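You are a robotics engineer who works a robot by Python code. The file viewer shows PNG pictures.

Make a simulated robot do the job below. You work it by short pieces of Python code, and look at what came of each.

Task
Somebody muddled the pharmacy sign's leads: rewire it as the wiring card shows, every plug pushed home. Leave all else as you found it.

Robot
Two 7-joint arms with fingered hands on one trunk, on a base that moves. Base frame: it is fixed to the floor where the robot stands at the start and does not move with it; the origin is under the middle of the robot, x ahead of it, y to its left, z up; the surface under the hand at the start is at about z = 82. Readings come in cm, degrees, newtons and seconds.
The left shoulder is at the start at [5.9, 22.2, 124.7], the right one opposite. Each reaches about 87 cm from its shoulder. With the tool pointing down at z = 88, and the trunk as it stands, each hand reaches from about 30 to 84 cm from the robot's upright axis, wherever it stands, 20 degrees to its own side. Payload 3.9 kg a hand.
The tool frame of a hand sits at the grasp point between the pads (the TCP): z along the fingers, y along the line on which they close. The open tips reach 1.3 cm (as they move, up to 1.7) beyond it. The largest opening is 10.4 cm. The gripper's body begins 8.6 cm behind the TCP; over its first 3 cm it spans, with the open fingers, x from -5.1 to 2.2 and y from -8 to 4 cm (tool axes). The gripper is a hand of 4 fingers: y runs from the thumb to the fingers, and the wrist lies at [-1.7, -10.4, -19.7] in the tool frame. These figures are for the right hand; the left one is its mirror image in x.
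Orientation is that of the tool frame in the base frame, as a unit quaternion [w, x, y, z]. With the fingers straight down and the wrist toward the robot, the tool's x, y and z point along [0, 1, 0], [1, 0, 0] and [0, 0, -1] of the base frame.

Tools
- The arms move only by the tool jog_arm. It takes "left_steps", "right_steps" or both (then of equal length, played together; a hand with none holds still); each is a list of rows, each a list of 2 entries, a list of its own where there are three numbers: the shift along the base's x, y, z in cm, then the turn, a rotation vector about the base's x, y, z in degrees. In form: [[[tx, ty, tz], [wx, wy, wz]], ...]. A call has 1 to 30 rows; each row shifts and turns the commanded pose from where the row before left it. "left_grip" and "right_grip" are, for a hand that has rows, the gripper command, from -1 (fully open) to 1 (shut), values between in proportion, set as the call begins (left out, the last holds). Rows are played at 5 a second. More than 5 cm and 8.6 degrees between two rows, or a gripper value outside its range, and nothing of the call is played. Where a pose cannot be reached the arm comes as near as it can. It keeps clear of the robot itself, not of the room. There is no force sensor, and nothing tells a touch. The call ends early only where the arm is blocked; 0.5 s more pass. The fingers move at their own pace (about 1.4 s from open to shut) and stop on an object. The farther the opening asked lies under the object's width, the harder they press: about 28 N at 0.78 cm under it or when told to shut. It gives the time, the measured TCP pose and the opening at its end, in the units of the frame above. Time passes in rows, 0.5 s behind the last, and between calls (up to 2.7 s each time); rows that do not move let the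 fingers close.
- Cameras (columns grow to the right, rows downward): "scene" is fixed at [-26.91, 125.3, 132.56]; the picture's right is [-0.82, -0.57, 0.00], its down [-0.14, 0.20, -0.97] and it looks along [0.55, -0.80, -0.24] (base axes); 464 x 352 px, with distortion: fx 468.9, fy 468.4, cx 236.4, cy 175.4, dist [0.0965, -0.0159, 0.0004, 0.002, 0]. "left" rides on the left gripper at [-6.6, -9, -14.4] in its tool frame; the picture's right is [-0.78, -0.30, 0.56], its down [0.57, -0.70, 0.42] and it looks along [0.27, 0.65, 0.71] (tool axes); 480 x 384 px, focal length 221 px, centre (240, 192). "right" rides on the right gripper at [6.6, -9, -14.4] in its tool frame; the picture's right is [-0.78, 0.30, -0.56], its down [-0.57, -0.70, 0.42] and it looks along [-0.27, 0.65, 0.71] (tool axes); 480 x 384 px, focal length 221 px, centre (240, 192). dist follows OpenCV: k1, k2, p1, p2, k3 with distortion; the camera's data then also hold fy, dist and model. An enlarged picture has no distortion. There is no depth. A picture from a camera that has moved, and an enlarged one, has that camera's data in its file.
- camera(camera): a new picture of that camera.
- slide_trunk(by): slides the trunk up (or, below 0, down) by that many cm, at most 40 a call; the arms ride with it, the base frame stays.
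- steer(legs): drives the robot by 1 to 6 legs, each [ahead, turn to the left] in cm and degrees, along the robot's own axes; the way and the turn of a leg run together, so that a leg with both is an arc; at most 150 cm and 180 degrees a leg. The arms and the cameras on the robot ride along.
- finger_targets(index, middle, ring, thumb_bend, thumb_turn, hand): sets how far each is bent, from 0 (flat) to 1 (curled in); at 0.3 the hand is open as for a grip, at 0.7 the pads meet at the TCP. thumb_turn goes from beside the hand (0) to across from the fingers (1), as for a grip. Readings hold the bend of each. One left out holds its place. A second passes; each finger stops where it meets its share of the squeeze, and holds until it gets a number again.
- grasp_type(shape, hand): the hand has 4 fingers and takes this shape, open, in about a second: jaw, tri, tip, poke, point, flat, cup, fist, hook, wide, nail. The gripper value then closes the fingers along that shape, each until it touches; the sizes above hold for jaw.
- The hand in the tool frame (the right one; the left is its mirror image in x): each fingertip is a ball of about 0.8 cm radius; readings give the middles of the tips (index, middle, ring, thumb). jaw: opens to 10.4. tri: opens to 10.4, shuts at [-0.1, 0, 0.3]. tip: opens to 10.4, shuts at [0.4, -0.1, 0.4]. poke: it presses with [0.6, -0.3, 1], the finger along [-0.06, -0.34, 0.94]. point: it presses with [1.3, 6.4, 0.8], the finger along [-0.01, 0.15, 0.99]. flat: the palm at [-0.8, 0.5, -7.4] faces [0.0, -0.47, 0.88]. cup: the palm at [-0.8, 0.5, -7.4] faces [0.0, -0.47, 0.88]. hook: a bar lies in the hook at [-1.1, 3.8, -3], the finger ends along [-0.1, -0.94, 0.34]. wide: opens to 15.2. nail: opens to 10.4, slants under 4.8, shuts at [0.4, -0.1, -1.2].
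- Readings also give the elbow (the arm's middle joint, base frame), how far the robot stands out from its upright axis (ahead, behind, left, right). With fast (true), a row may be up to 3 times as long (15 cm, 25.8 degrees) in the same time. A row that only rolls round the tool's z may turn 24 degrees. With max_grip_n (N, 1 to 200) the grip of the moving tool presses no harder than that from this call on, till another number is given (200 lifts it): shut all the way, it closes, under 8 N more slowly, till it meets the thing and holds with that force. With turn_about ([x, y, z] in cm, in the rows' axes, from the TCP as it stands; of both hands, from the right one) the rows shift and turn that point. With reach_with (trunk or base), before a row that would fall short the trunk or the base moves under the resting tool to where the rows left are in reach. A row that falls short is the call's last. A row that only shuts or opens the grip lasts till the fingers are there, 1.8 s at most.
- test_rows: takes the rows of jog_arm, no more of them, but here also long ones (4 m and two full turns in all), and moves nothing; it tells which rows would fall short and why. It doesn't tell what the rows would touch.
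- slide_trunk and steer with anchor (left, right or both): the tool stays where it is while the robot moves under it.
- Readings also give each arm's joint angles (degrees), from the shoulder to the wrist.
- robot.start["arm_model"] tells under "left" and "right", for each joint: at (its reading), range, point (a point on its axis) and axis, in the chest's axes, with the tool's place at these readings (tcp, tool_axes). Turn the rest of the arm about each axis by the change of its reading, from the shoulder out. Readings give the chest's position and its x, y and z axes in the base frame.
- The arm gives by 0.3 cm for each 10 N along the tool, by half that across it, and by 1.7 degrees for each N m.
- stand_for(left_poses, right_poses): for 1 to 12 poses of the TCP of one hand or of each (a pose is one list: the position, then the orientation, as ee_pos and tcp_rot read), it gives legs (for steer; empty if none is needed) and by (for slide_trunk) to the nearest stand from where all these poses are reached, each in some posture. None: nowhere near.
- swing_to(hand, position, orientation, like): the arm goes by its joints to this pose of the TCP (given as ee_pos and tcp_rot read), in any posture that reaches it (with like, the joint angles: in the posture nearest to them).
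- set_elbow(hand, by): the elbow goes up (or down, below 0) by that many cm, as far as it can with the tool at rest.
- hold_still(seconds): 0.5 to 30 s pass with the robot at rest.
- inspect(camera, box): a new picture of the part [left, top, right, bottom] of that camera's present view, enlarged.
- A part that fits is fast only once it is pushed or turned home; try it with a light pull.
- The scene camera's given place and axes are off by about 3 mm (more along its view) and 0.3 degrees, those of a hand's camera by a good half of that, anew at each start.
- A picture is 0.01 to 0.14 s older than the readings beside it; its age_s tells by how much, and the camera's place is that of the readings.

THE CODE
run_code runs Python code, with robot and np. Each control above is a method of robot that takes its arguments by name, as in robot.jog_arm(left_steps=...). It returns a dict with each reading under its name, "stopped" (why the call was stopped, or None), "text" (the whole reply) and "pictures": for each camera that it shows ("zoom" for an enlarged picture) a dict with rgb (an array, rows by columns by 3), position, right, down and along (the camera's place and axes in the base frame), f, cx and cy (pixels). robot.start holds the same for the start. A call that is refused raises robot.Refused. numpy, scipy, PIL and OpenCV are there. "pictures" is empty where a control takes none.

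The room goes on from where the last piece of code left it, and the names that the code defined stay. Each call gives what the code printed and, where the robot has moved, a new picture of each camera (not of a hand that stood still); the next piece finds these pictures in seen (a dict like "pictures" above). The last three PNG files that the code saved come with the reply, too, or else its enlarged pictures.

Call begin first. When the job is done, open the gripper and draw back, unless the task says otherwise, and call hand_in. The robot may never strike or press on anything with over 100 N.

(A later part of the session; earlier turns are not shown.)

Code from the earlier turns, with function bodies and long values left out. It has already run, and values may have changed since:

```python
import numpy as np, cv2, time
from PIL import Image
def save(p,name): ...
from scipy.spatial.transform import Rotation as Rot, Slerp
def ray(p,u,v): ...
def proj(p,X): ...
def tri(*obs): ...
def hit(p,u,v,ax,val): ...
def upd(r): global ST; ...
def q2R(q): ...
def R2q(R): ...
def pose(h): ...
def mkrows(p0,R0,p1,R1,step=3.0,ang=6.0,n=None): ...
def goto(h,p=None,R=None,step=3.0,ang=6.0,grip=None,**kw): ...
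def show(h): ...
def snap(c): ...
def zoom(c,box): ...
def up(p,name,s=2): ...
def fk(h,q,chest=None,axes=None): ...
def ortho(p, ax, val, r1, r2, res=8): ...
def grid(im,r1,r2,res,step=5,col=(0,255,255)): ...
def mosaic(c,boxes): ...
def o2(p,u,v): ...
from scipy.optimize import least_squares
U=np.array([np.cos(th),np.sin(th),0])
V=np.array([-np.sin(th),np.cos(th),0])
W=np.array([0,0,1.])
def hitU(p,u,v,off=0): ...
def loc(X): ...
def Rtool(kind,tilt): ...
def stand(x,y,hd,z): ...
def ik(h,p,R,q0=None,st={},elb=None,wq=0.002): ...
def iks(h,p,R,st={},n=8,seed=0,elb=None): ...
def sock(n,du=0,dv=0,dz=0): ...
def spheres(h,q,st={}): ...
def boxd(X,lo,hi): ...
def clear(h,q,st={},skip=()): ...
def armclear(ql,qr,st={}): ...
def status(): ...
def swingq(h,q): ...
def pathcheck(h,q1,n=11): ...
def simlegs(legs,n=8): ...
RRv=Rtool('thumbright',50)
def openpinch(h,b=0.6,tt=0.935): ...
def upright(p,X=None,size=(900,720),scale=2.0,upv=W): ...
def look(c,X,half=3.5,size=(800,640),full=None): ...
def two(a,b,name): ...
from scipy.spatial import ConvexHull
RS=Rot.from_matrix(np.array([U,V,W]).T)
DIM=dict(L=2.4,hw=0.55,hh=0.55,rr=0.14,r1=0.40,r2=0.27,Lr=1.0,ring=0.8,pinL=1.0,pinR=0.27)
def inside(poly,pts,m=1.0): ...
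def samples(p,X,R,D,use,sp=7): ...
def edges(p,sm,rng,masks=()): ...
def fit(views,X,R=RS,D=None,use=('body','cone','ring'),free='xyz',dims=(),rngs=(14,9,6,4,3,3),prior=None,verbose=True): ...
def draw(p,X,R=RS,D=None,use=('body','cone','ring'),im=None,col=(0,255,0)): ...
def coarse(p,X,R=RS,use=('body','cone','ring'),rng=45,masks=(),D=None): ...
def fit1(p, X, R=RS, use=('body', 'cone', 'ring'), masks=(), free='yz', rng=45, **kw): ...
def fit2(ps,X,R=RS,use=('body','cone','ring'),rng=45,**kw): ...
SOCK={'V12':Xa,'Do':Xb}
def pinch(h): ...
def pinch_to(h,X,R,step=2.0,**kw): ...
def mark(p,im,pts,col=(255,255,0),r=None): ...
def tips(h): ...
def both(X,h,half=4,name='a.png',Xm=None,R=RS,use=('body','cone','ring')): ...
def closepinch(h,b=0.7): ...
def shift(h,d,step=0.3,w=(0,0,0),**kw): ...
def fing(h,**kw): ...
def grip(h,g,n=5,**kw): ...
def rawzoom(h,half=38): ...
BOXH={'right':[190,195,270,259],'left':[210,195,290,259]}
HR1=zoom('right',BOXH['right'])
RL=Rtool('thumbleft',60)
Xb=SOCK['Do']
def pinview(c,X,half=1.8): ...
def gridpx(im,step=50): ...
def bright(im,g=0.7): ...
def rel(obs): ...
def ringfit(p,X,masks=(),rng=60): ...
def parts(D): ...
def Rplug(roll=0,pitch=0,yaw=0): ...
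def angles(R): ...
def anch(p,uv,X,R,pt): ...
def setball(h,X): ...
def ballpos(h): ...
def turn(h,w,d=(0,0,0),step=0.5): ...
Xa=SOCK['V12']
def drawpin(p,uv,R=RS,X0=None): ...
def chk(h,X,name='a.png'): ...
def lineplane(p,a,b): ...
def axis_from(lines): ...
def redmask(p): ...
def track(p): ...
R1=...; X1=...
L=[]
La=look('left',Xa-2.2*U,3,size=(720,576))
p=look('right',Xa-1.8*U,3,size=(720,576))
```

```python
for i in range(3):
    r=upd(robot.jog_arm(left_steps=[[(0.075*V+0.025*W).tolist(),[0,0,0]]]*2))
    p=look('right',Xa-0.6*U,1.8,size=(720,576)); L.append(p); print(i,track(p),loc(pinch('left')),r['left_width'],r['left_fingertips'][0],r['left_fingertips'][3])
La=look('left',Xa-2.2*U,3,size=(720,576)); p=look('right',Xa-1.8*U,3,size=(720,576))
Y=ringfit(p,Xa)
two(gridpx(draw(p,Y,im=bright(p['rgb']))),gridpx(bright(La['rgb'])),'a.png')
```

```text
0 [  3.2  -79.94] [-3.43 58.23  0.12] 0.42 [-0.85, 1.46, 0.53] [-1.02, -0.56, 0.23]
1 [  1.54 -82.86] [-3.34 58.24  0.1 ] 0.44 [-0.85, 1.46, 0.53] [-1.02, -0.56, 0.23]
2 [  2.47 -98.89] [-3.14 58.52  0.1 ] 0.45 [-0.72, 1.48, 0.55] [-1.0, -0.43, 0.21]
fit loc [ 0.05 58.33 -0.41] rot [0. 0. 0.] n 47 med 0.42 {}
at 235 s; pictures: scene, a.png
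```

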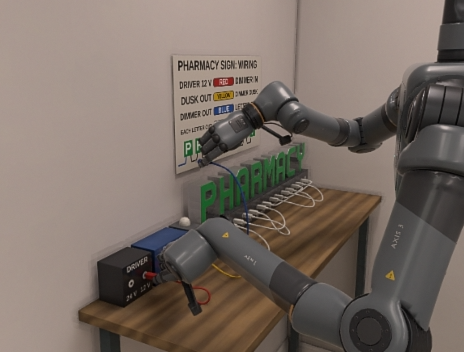

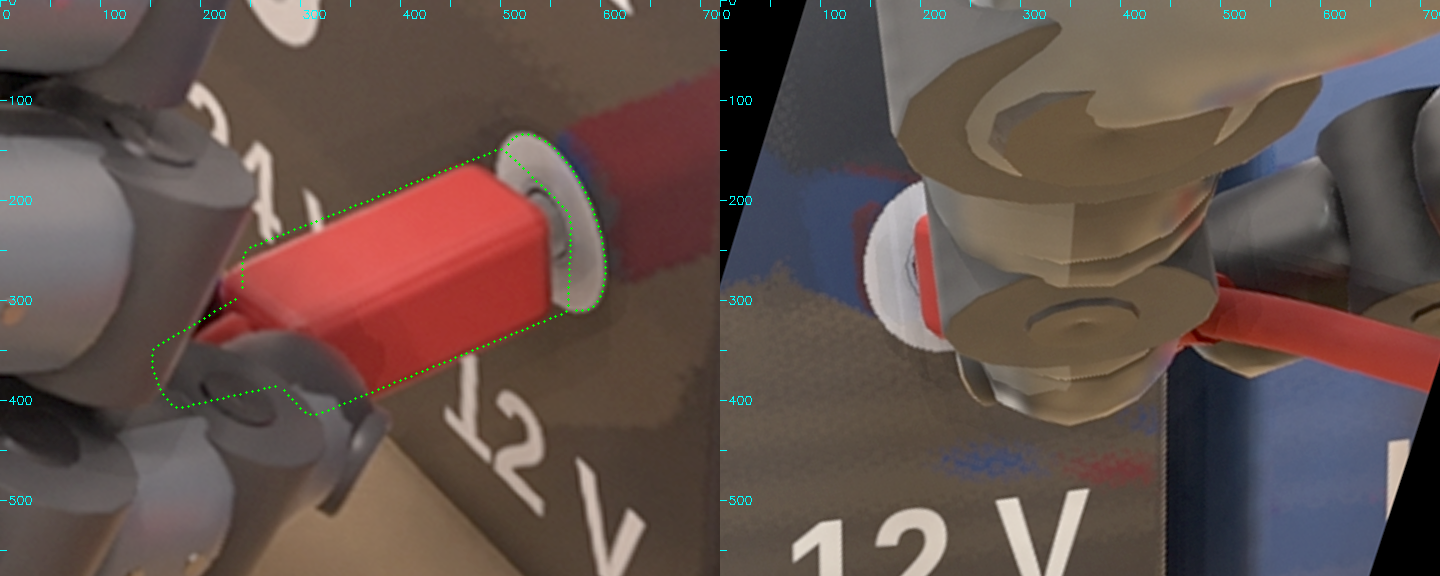

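```python
for i in range(3):
    r=upd(robot.jog_arm(left_steps=[[(0.075*U+0.02*V).tolist(),[0,0,0]]]*2))
    p=look('right',Xa-0.6*U,1.8,size=(720,576)); L.append(p); print(i,track(p),loc(pinch('left')),r['left_width'],r['left_fingertips'][0],r['left_fingertips'][3])
La=look('left',Xa-2.2*U,3,size=(720,576)); p=look('right',Xa-1.8*U,3,size=(720,576))
Y=ringfit(p,Xa)
two(gridpx(draw(p,Y,im=bright(p['rgb']))),gridpx(bright(La['rgb'])),'a.png')
```

```text
0 [  19.67 -108.98] [-3.   58.41  0.03] 0.45 [-0.72, 1.48, 0.55] [-1.0, -0.43, 0.21]
1 [  41.54 -119.94] [-2.97 58.6  -0.1 ] 0.45 [-0.72, 1.48, 0.55] [-1.0, -0.43, 0.21]
2 [  47.17 -122.1 ] [-2.94 58.6  -0.11] 0.46 [-0.72, 1.48, 0.55] [-1.0, -0.43, 0.21]
fit loc [ 0.05 58.36 -0.42] rot [0. 0. 0.] n 39 med 0.02 {}
at 237 s; pictures: scene, a.png
```

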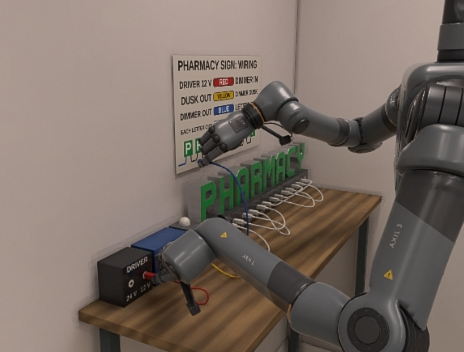

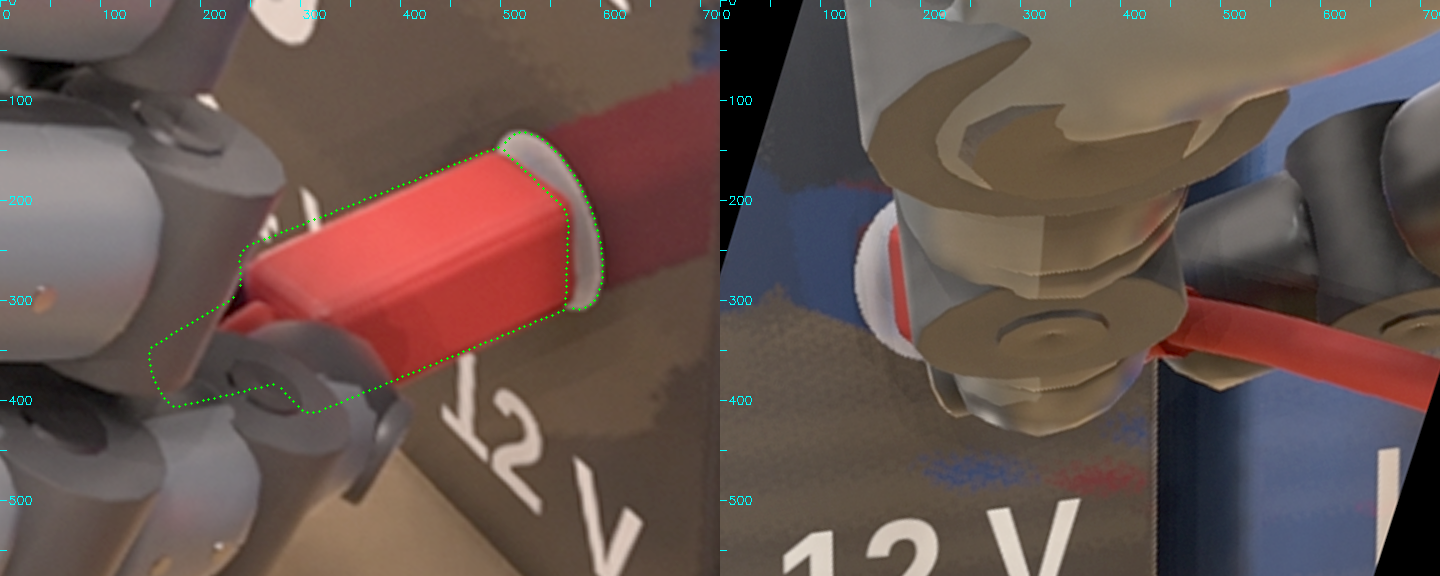

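```python
r=shift('left',0.15*U,0.08)
p=look('right',Xa-0.6*U,1.8,size=(720,576)); print(track(p))
r=shift('left',-0.7*U,0.15)
fing('left',index=0.6,thumb_bend=0.6)
r=shift('left',-2*U+3.5*W,0.6)
La=look('left',Xa-1.5*U,3,size=(720,576)); p=look('right',Xa-1.5*U,3,size=(720,576))
def seat(p,X,**kw):
    Y=fit1(p,X,use=('body','cone','ring'),verbose=False,**kw)[0]
    Y,R,D=fit([p],Y,free='yzrpw',dims=('gap',),rngs=(9,7,5,3,3)); return draw(p,Y,R,D,im=bright(p['rgb']))
two(seat(p,Xa),seat(La,Xa),'a.png')
```

```text
left pinch [-2.31 58.5   0.07] tips [-0.75, 1.44, 0.47] [-0.5, -1.97, 0.4] 1.82
[  38.14 -127.87]
left pinch [-2.92 58.8   0.09] tips [-0.73, 1.71, 0.42] [-0.87, -0.75, 0.07] 0.86
{'index': 0.6, 'thumb_bend': 0.6} [0.6, 0.95, 0.97, 0.59, 0.95] [-0.94, 2.2, 0.33] [-0.93, -2.46, 0.24] 2.96 pinch [-2.88 58.82  0.08]
left pinch [-4.95 58.85  3.56] tips [-0.94, 2.2, 0.33] [-0.83, -2.23, 0.27] 2.96
fit loc [ 0.05 58.33 -0.23] rot [-12.7  -1.1  -0.6] n 187 med 0.51 {'gap': np.float64(0.186)}
fit loc [ 0.05 58.32 -0.16] rot [-7.3 -0.6  1.5] n 162 med 0.49 {'gap': np.float64(0.183)}
at 242 s; pictures: scene, left, a.png
```

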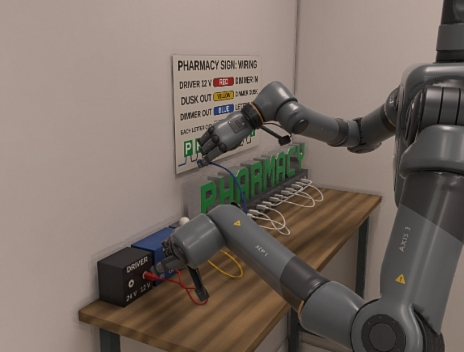

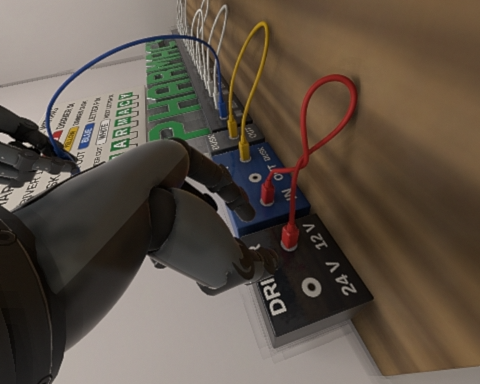

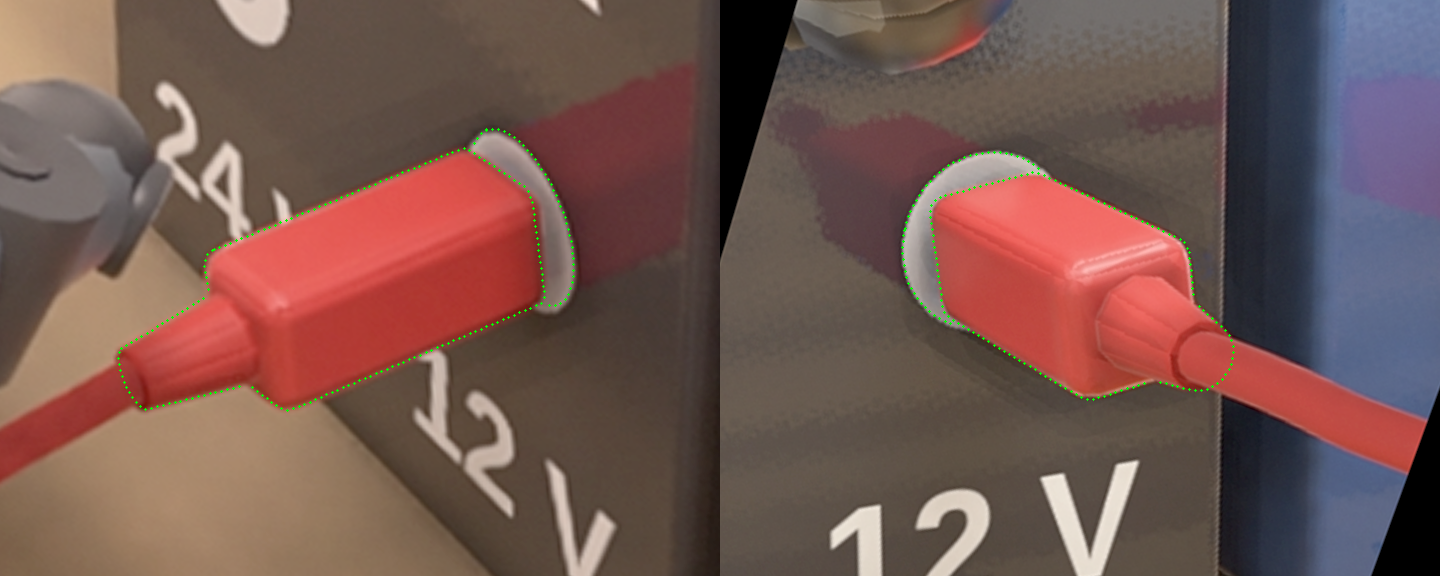

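```python
p=look('right',Xb+4.4*V-1.5*U,3,size=(720,576)); im=seat(p,Xb+4.4*V); save({'rgb':im},'c.png')
RL50=Rtool('thumbleft',50)
r=pinch_to('left',Xb+19*V-7.5*U+6*W,RL50); status()
r=pinch_to('right',Xb-5*U-2*V+6*W,RRv); status()
r=pinch_to('right',Xb-3.9*U-0.6*V,RRv,step=1); status()
HR2=zoom('right',BOXH['right']); two(HR1,HR2,'b.png')
Va=pinview('left',Xb-1.2*U,2.2)
r=shift('left',16*W+4*U-4*V,2); status()
Vb=pinview('left',Xb-1.2*U,2.2)
two(gridpx(bright(Va['rgb'])),gridpx(bright(Vb['rgb'])),'a.png')
```

```text
fit loc [ 0.17 52.51 -0.42] rot [ 5.6 -0.2 -1.7] n 154 med 0.5 {'gap': np.float64(0.235)}
clear L (6.5, 'rail', 'tips') R (9.3, 'letters', 'tips') arms (21.2, 'knuck', 'knuck')
clear L (6.5, 'rail', 'tips') R (3.6, 'rail', 'tips') arms (9.7, 'knuck', 'knuck')
clear L (6.5, 'rail', 'tips') R (2.5, 'rail', 'curl') arms (10.0, 'knuck', 'knuck')
left pinch [-3.23 63.03 22.  ] tips [-0.94, 2.2, 0.33] [-0.83, -2.23, 0.27] 2.96
clear L (10.2, 'front', 'curl') R (2.5, 'rail', 'curl') arms (17.1, 'tips', 'knuck')
at 250 s; pictures: scene, right, left, c.png, b.png, a.png
```

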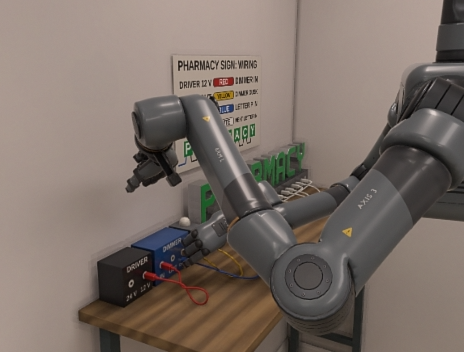

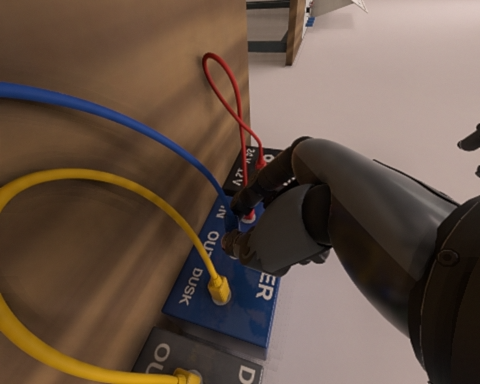

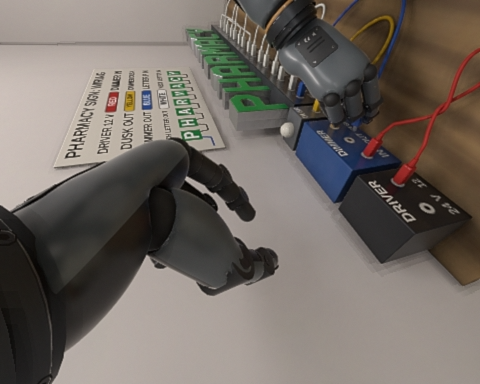

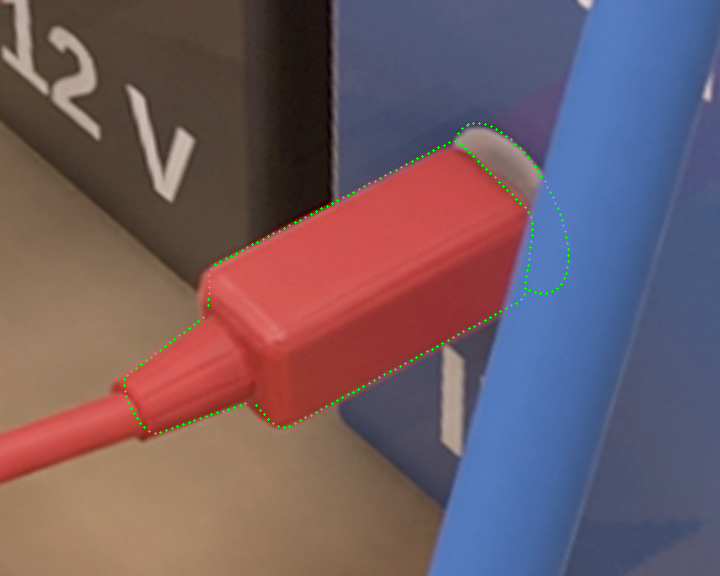

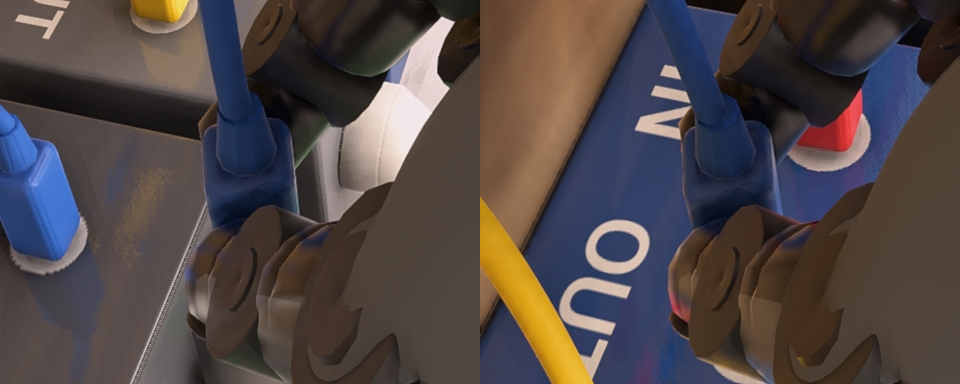

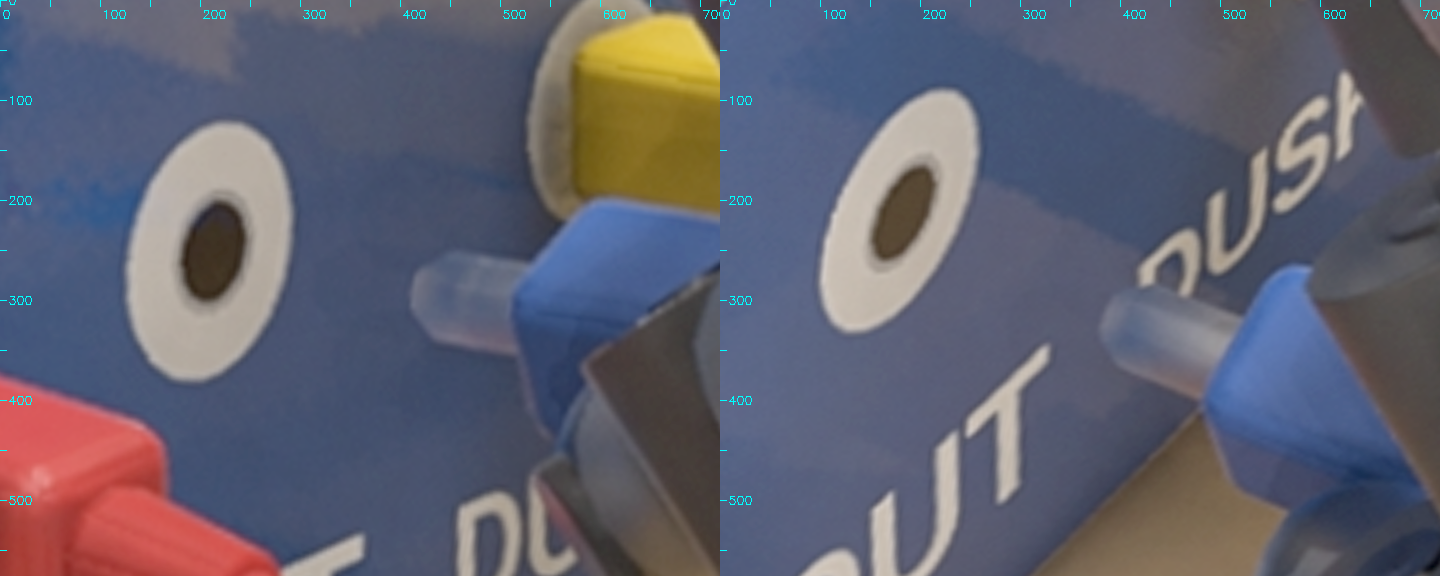

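```python
Xr=Xb+0.2*U
e=rel([(Va,(209,251),(456,296),Xr),(Vb,(179,211),(425,330),Xr)]); print(e)
ball=Xr+RS.apply(e)
Ow=look('right',ball-3.2*U,2.2,size=(720,576))
def shifted(p,uv,X):
    q={k:v for k,v in p.items()}; o,d=ray(p,*uv); q['position']=X-d*np.linalg.norm(X-o); return q
def fitR(views,ball,R,rngs=(14,9,6,4,3,3),sig=None):
    # views: (picture, parts, masks, sigma of the picture's own shift in cm)
    sh=np.zeros((len(views),2)); off=np.array([DIM['pinL'],0,0]); P=parts(DIM); ball0=ball.copy()
    def Xof(i,b,R,sh): p=views[i][0]; return b-R.apply(off)+sh[i,0]*p['right']+sh[i,1]*p['down']
    for rng in rngs:
        data=[]
        for i,(p,use,masks,sg) in enumerate(views):
            sm=samples(p,Xof(i,ball,R,sh),R,DIM,use); ed,n,ok,st=edges(p,sm,rng,masks); sm=[s for s,o in zip(sm,ok) if o]
            data.append((p,np.array([P[s[0]][s[1]]*(1-s[3])+P[s[0]][s[2]]*s[3] for s in sm]),ed[ok],n[ok]))
        def un(v): return ball+v[:3],Rot.from_rotvec(v[3:6]*0.3)*R,sh+v[6:].reshape(-1,2)
        def f(v):
            b,R2,s2=un(v); res=[((proj(p,Xof(i,b,R2,s2)+R2.apply(M))-ed)*n).sum(1) for i,(p,M,ed,n) in enumerate(data)]
            pr=np.r_[(s2/np.array([w[3] for w in views])[:,None]).ravel(),(b-ball0)/0.08]
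            return np.concatenate(res+[pr]*6)
        s=least_squares(f,np.zeros(6+sh.size),loss='cauchy',f_scale=max(2.0,rng/3),x_scale=0.05); ball,R,sh=un(s.x)
    print('ball moved',RS.inv().apply(ball-ball0),angles(R),'roll',(RS.inv()*R).as_rotvec(degrees=True)[0].round(1),'shifts',sh.round(2).tolist(),'med',np.median(np.abs(s.fun)).round(2))
    ims=[]
    for i,(p,use,masks,sg) in enumerate(views):
        im=draw(p,Xof(i,ball,R,sh),R,use=use,im=bright(p['rgb']))
        for m in masks: cv2.polylines(im,[np.array(m,np.int32)],True,(255,0,255),1)
        ims.append(im)
    return ball,R,np.hstack(ims)
Qa=shifted(Va,(209,251),Xr); Qb=shifted(Vb,(179,211),Xr)
R0=Rplug(-22,2,0); X0=ball-R0.apply([0.75,0,0])
Image.fromarray(np.hstack([gridpx(draw(Qb,X0,R0,use=('body','pin'),im=bright(Qb['rgb']))),gridpx(draw(Ow,X0,R0,use=('body','cone'),im=bright(Ow['rgb'])))])).save('a.png')
```

```text
res [0.025, 0.025]
[-1.94  0.06  0.1 ]
at 250 s; pictures: a.png
```

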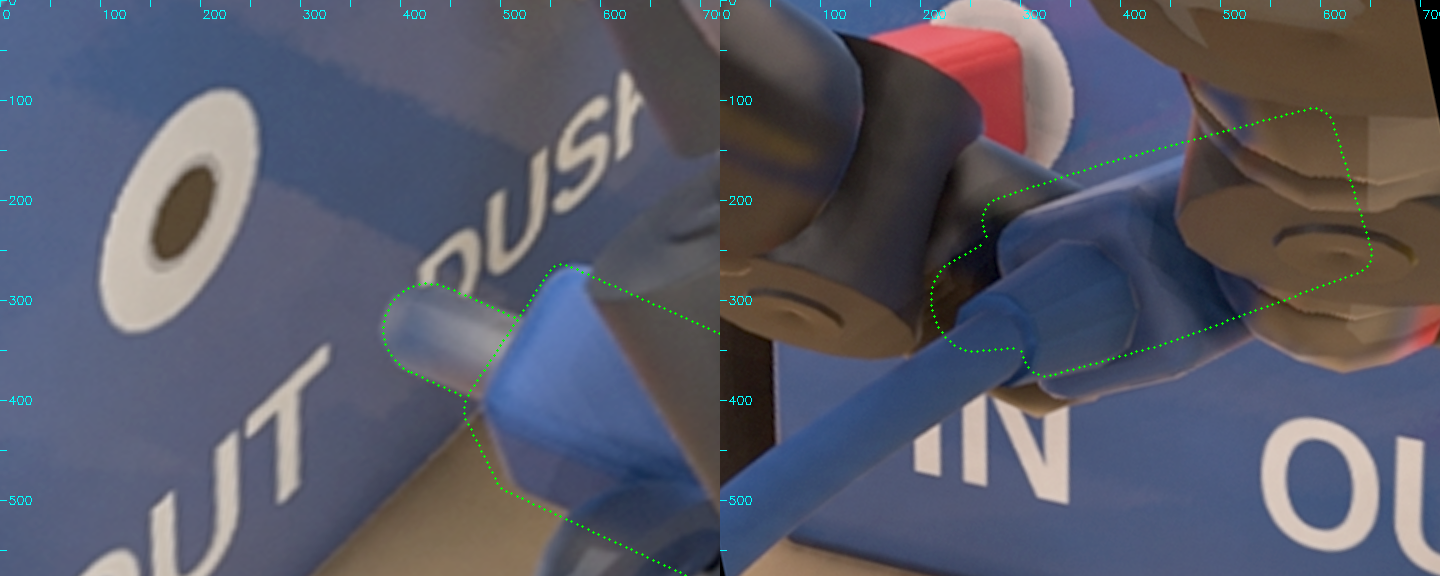

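```python
DIM['pinL']=0.85
mA=[[(590,360),(720,250),(720,576),(520,576),(520,450),(560,420)]]
mB=[[(575,280),(640,170),(720,170),(720,576),(520,576),(560,495),(690,470)]]
mO=[[(465,0),(720,0),(720,400),(530,345),(450,230)],[(225,320),(300,375),(200,480),(100,420)]]
b2,Rp,im=fitR([(Qa,('body','pin'),mA,0.02),(Qb,('body','pin'),mB,0.02),(Ow,('body','cone'),mO,0.15)],ball,Rplug(-22,0,3.5))
Image.fromarray(im).resize((1800,480)).save('a.png')
```

```text
ball moved [ 0.02 -0.03 -0.03] {'yaw': np.float64(3.5), 'pitch_down': np.float64(2.3)} roll -21.0 shifts [[0.02, -0.0], [-0.02, 0.0], [-0.04, 0.1]] med 0.55
at 250 s; pictures: a.png
```

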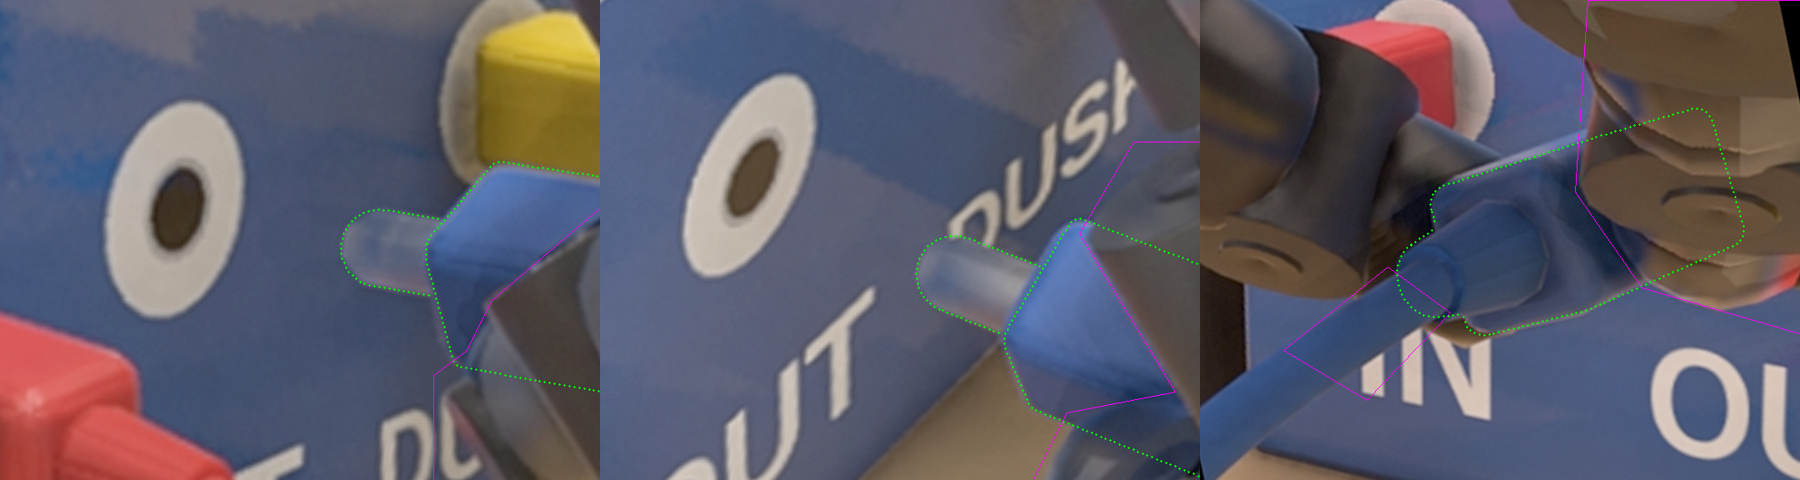

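```python
setball('right',b2)
e=RS.inv().apply(b2-Xr)
r=turn('right',-3.5*W-2*V,(-0.7-e[0])*U-e[1]*V-e[2]*W,0.3)
Vb=pinview('left',Xb-0.6*U)
r=shift('left',-16*W-4*U+4*V,2)
Va=pinview('left',Xb-0.6*U)
two(gridpx(bright(Va['rgb'])),gridpx(bright(Vb['rgb'])),'a.png')
```

```text
ball in tool [-0.95  0.74  2.02]
right ball [-0.41 48.04 -0.09] [0.82, 1.43, 0.52] [0.1, -0.7, 0.23] 0.75
left pinch [-6.99 66.88  5.79] tips [-0.94, 2.2, 0.33] [-0.83, -2.23, 0.27] 2.96
at 254 s; pictures: scene, right, left, a.png
```

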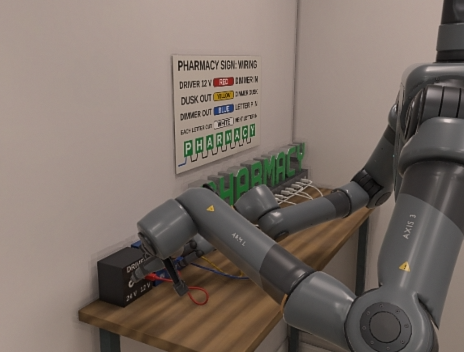

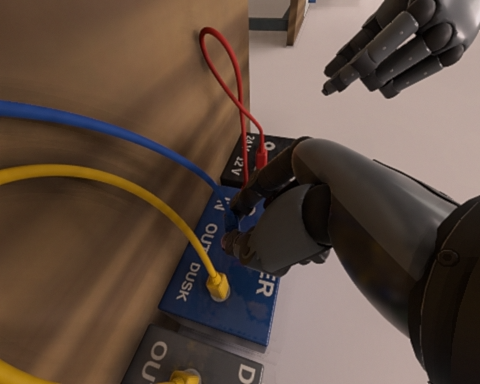

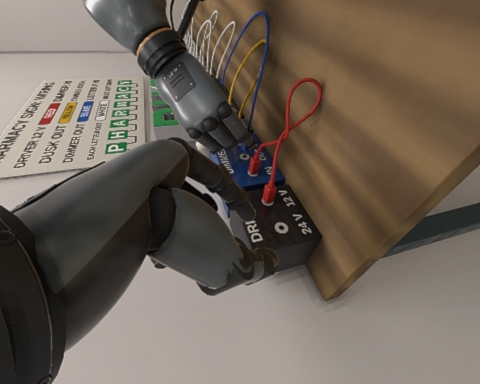

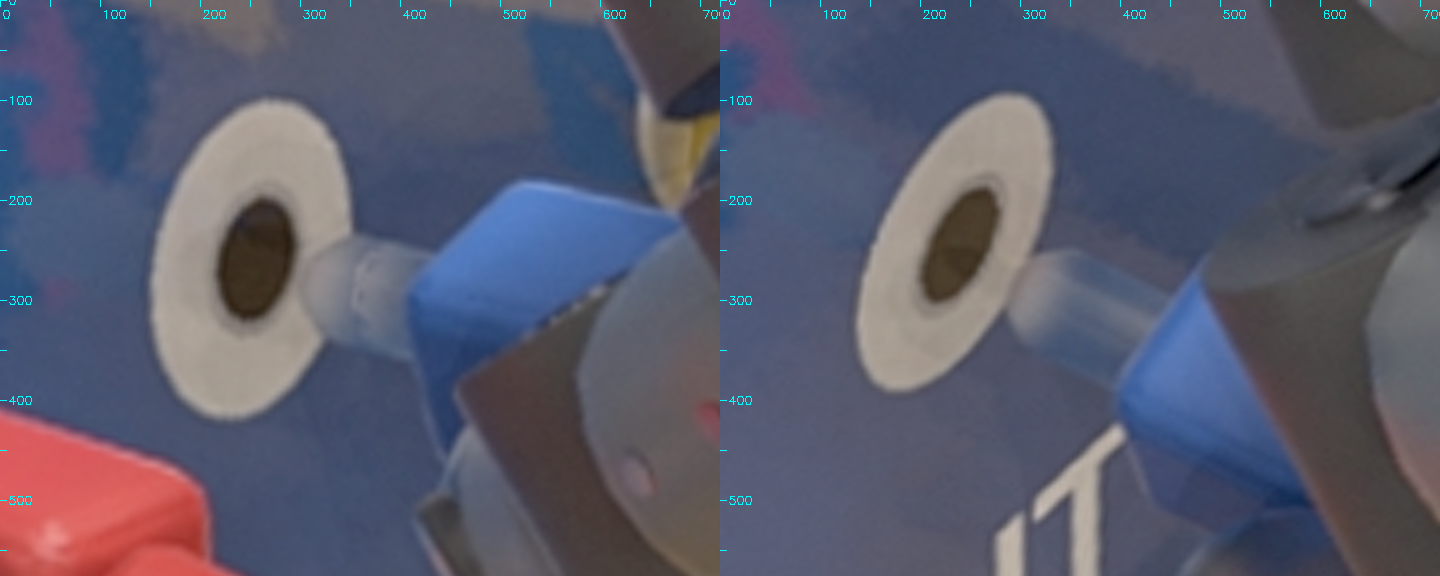

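```python
e=rel([(Va,(250,259),(353,290),Xr),(Vb,(235,242),(342,304),Xr)]); print(e)
def strip(L,name,s=0.55):
    ims=[cv2.resize(bright(p['rgb'] if isinstance(p,dict) else p),None,fx=s,fy=s,interpolation=cv2.INTER_AREA) for p in L]
    while len(ims)%4 and len(ims)>4: ims.append(np.zeros_like(ims[0]))
    rows=[np.hstack(ims[i:i+4]) for i in range(0,len(ims),4)]
    Image.fromarray(np.vstack(rows)).save(name)
def pushsteps(h,X,n,d=0.15,wmax=0.9,obs=None,extra=np.zeros(3)):
    obs=obs or ('left' if h=='right' else 'right'); L=[]
    for i in range(n):
        r=upd(robot.jog_arm(**{h+'_steps':[[((d*U+extra)/2).tolist(),[0,0,0]]]*2}))
        L.append(pinview(obs,X-0.6*U)); print(i,loc(pinch(h)),r[h+'_width'],r[h+'_bend'][0],r[h+'_bend'][3],r[h+'_fingertips'][0],r[h+'_fingertips'][3])
        if r[h+'_width']>wmax: print('grip slackened'); break
    return L
r=shift('right',(-0.15-e[0])*U-e[1]*V-e[2]*W,0.1)
L=pushsteps('right',Xb,7); strip(L,'a.png')
```

```text
res [0.005, 0.005]
[-0.69  0.03 -0.02]
right pinch [-2.34 47.31 -0.54] tips [0.82, 1.43, 0.52] [0.1, -0.7, 0.23] 0.75
0 [-2.12 47.47 -0.29] 0.75 0.64 0.69 [0.82, 1.43, 0.52] [0.1, -0.7, 0.23]
1 [-2.11 47.47 -0.3 ] 0.75 0.64 0.69 [0.82, 1.43, 0.52] [0.1, -0.7, 0.23]
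2 [-2.   47.34 -0.31] 0.75 0.64 0.69 [0.82, 1.43, 0.52] [0.1, -0.7, 0.23]
3 [-1.97 47.27 -0.46] 0.75 0.64 0.69 [0.82, 1.43, 0.52] [0.21, -0.75, 0.23]
4 [-1.87 47.34 -0.35] 0.74 0.64 0.68 [0.78, 1.47, 0.51] [0.21, -0.75, 0.23]
5 [-1.84 47.33 -0.4 ] 0.74 0.64 0.68 [0.78, 1.47, 0.51] [0.21, -0.75, 0.23]
6 [-1.71 47.51 -0.32] 0.74 0.64 0.68 [0.78, 1.47, 0.51] [0.21, -0.75, 0.23]
at 260 s; pictures: scene, right, a.png
```

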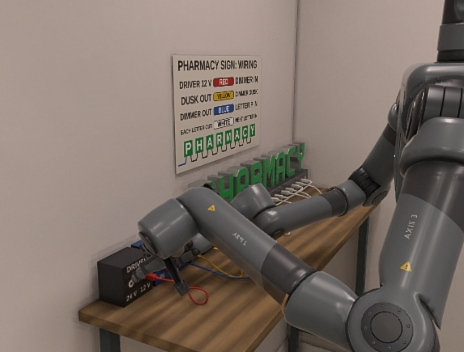

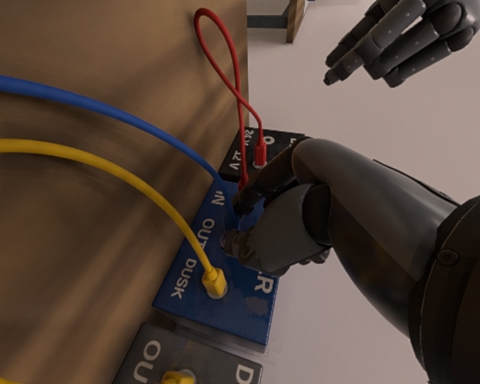

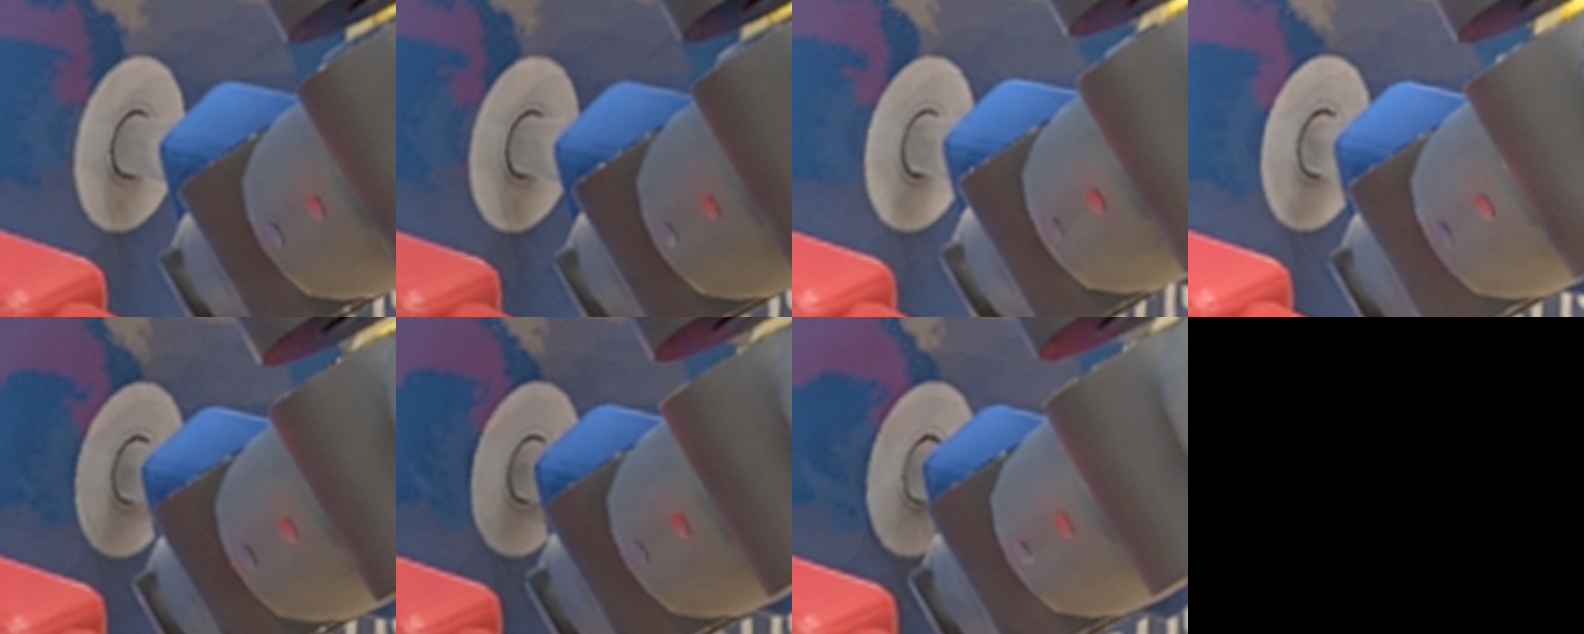

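```python
L=pushsteps('right',Xb,4); strip(L,'a.png')
```

```text
0 [-1.63 47.47 -0.44] 0.74 0.64 0.68 [0.78, 1.47, 0.51] [0.25, -0.62, 0.23]
1 [-1.52 47.34 -0.46] 0.74 0.64 0.68 [0.78, 1.47, 0.51] [0.28, -0.77, 0.1]
2 [-1.32 47.48 -0.41] 0.74 0.64 0.68 [0.78, 1.47, 0.51] [0.28, -0.77, 0.1]
3 [-1.32 47.47 -0.41] 0.74 0.64 0.68 [0.78, 1.47, 0.51] [0.28, -0.77, 0.1]
at 263 s; pictures: scene, right, a.png
```

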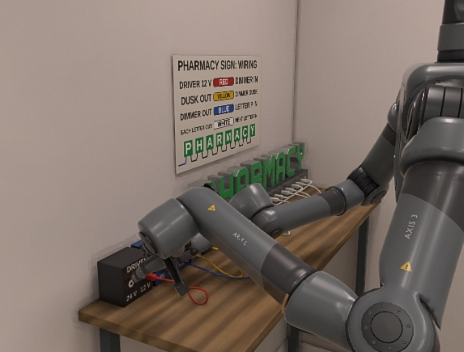

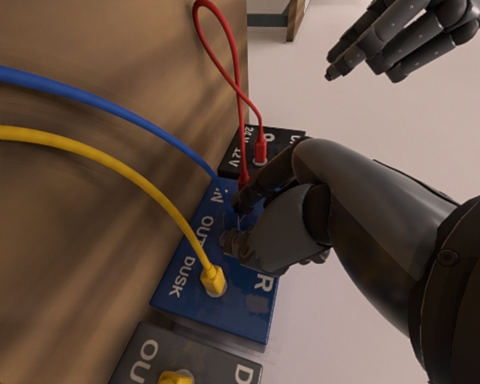

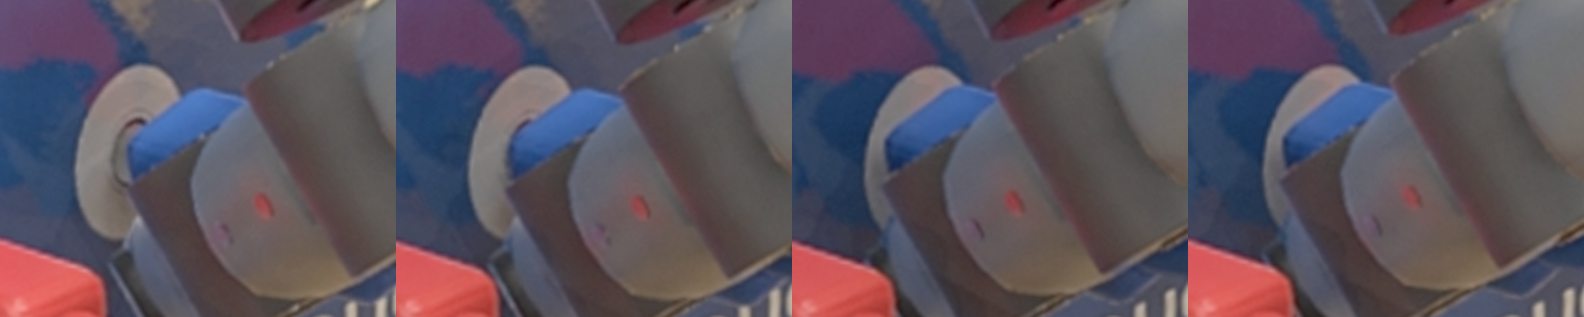

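```python
r=shift('right',-0.6*U,0.15)
fing('right',index=0.59,thumb_bend=0.62)
r=shift('right',-2*U+3.5*W,0.6)
fing('right',index=0.6,thumb_bend=0.6)
def seat(p,X,roll=0,**kw):
    R=Rplug(roll); Y=fit1(p,X,R,verbose=False,**kw)[0]
    Y,R,D=fit([(p,kw.get('masks',()))],Y,R,free='yzrpw',dims=('gap',),rngs=(9,7,5,3,3)); return draw(p,Y,R,D,im=bright(p['rgb']))
a=look('left',Xb-1.5*U,3,size=(720,576)); b=look('right',Xb-1.5*U,3,size=(720,576))
two(seat(a,Xb,-18),seat(b,Xb,-18),'a.png')
```

```text
right pinch [-1.34 47.47 -0.35] tips [0.78, 1.47, 0.51] [0.17, -0.65, 0.14] 0.75
{'index': 0.59, 'thumb_bend': 0.62} [0.59, 0.95, 0.97, 0.68, 1.0] [0.95, 2.14, 0.49] [0.17, -1.35, 0.29] 1.91 pinch [-1.16 47.28 -0.37]
right pinch [-3.21 47.46  3.1 ] tips [0.92, 2.27, 0.46] [0.94, -2.05, 0.39] 2.79
{'index': 0.6, 'thumb_bend': 0.6} [0.6, 0.95, 0.97, 0.61, 0.95] [0.88, 2.12, 0.45] [0.77, -2.29, 0.46] 2.92 pinch [-3.17 47.45  3.09]
fit loc [ 0.17 48.13 -0.31] rot [-16.2  -2.   -0.7] n 173 med 0.49 {'gap': np.float64(0.146)}
fit loc [ 0.17 48.08 -0.14] rot [-13.4  -1.   -3.7] n 160 med 0.52 {'gap': np.float64(0.29)}
at 268 s; pictures: scene, right, a.png
```

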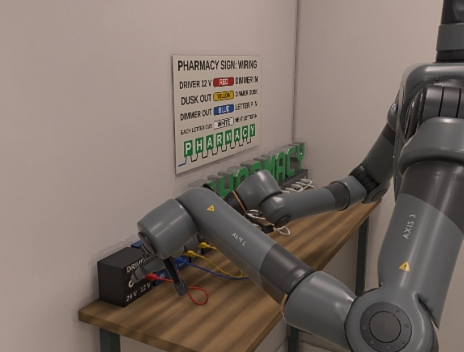

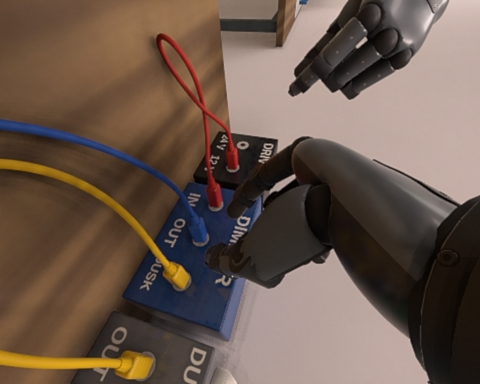

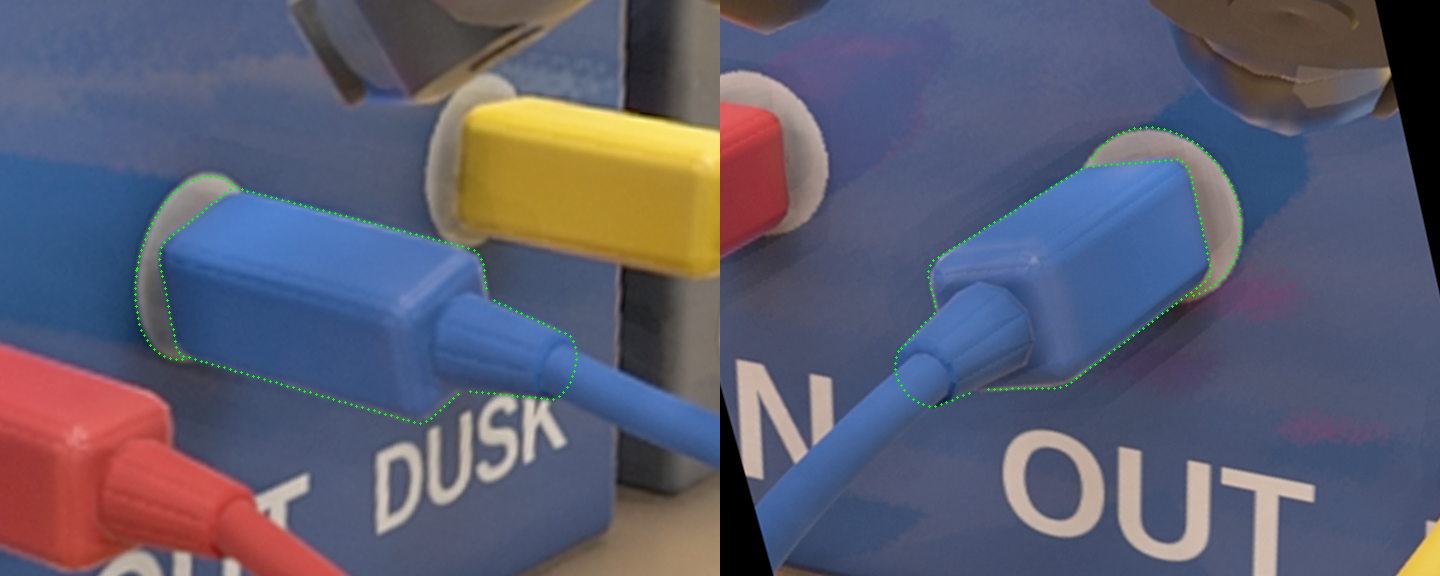

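```python
r=shift('right',-4*U+3*W-4*V,1.5)
def depth(X,roll=0,cams=('left','right'),name=None):
    ps=[look(c,X-1.5*U,3,size=(720,576)) for c in cams]; rings=[];bod=[];ims=[]
    for p in ps:
        R=Rplug(roll); Y=fit1(p,X,R,verbose=False)[0]
        Yb,Rb,_=fit([p],Y,R,use=('body','cone'),free='yzrpw',rngs=(9,7,5,3,3),verbose=False)
        # ring alone, where the plug does not hide it
        sil=proj(p,Yb+Rb.apply(parts(DIM)['body'])); sil=sil[ConvexHull(sil).vertices]; c=sil.mean(0); sil=c+(sil-c)*1.03
        Yr=fit([(p,[sil])],Y,use=('ring',),free='yz',rngs=(9,6,4,3),verbose=False)[0]
        rings.append(proj(p,Yr+DIM['gap']*U)); bod.append(proj(p,Yb+Rb.apply([-1.3,0,0])))
        ims.append(draw(p,Yr,use=('ring',),im=draw(p,Yb,Rb,use=('body','cone'),im=bright(p['rgb'])),col=(255,255,0)))
    e=rel([(p,rg,b,X+0.2*U) for p,rg,b in zip(ps,rings,bod)])
    print(name,'middle of body from ring',e); return ims
I=[]
I+=depth(SOCK['V12'],-10,name='red 12V'); I+=depth(Xb+4.4*V,0,name='red IN'); I+=depth(Xb,-15,name='blue OUT'); I+=depth(Xb-4.4*V,0,name='yellow')
strip([(255*(i/255.)**(1/0.7)).astype(np.uint8) for i in I],'a.png')
```

```text
right pinch [-7.19 43.29  6.16] tips [0.88, 2.12, 0.45] [0.77, -2.29, 0.46] 2.92
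res [0.004, 0.004]
red 12V middle of body from ring [-1.52 -0.01  0.01]
res [0.008, 0.008]
red IN middle of body from ring [-1.56  0.14 -0.04]
res [0.001, 0.001]
blue OUT middle of body from ring [-1.52  0.11 -0.02]
res [0.008, 0.008]
yellow middle of body from ring [-1.49 -0.06 -0.01]
at 269 s; pictures: scene, right, a.png
```

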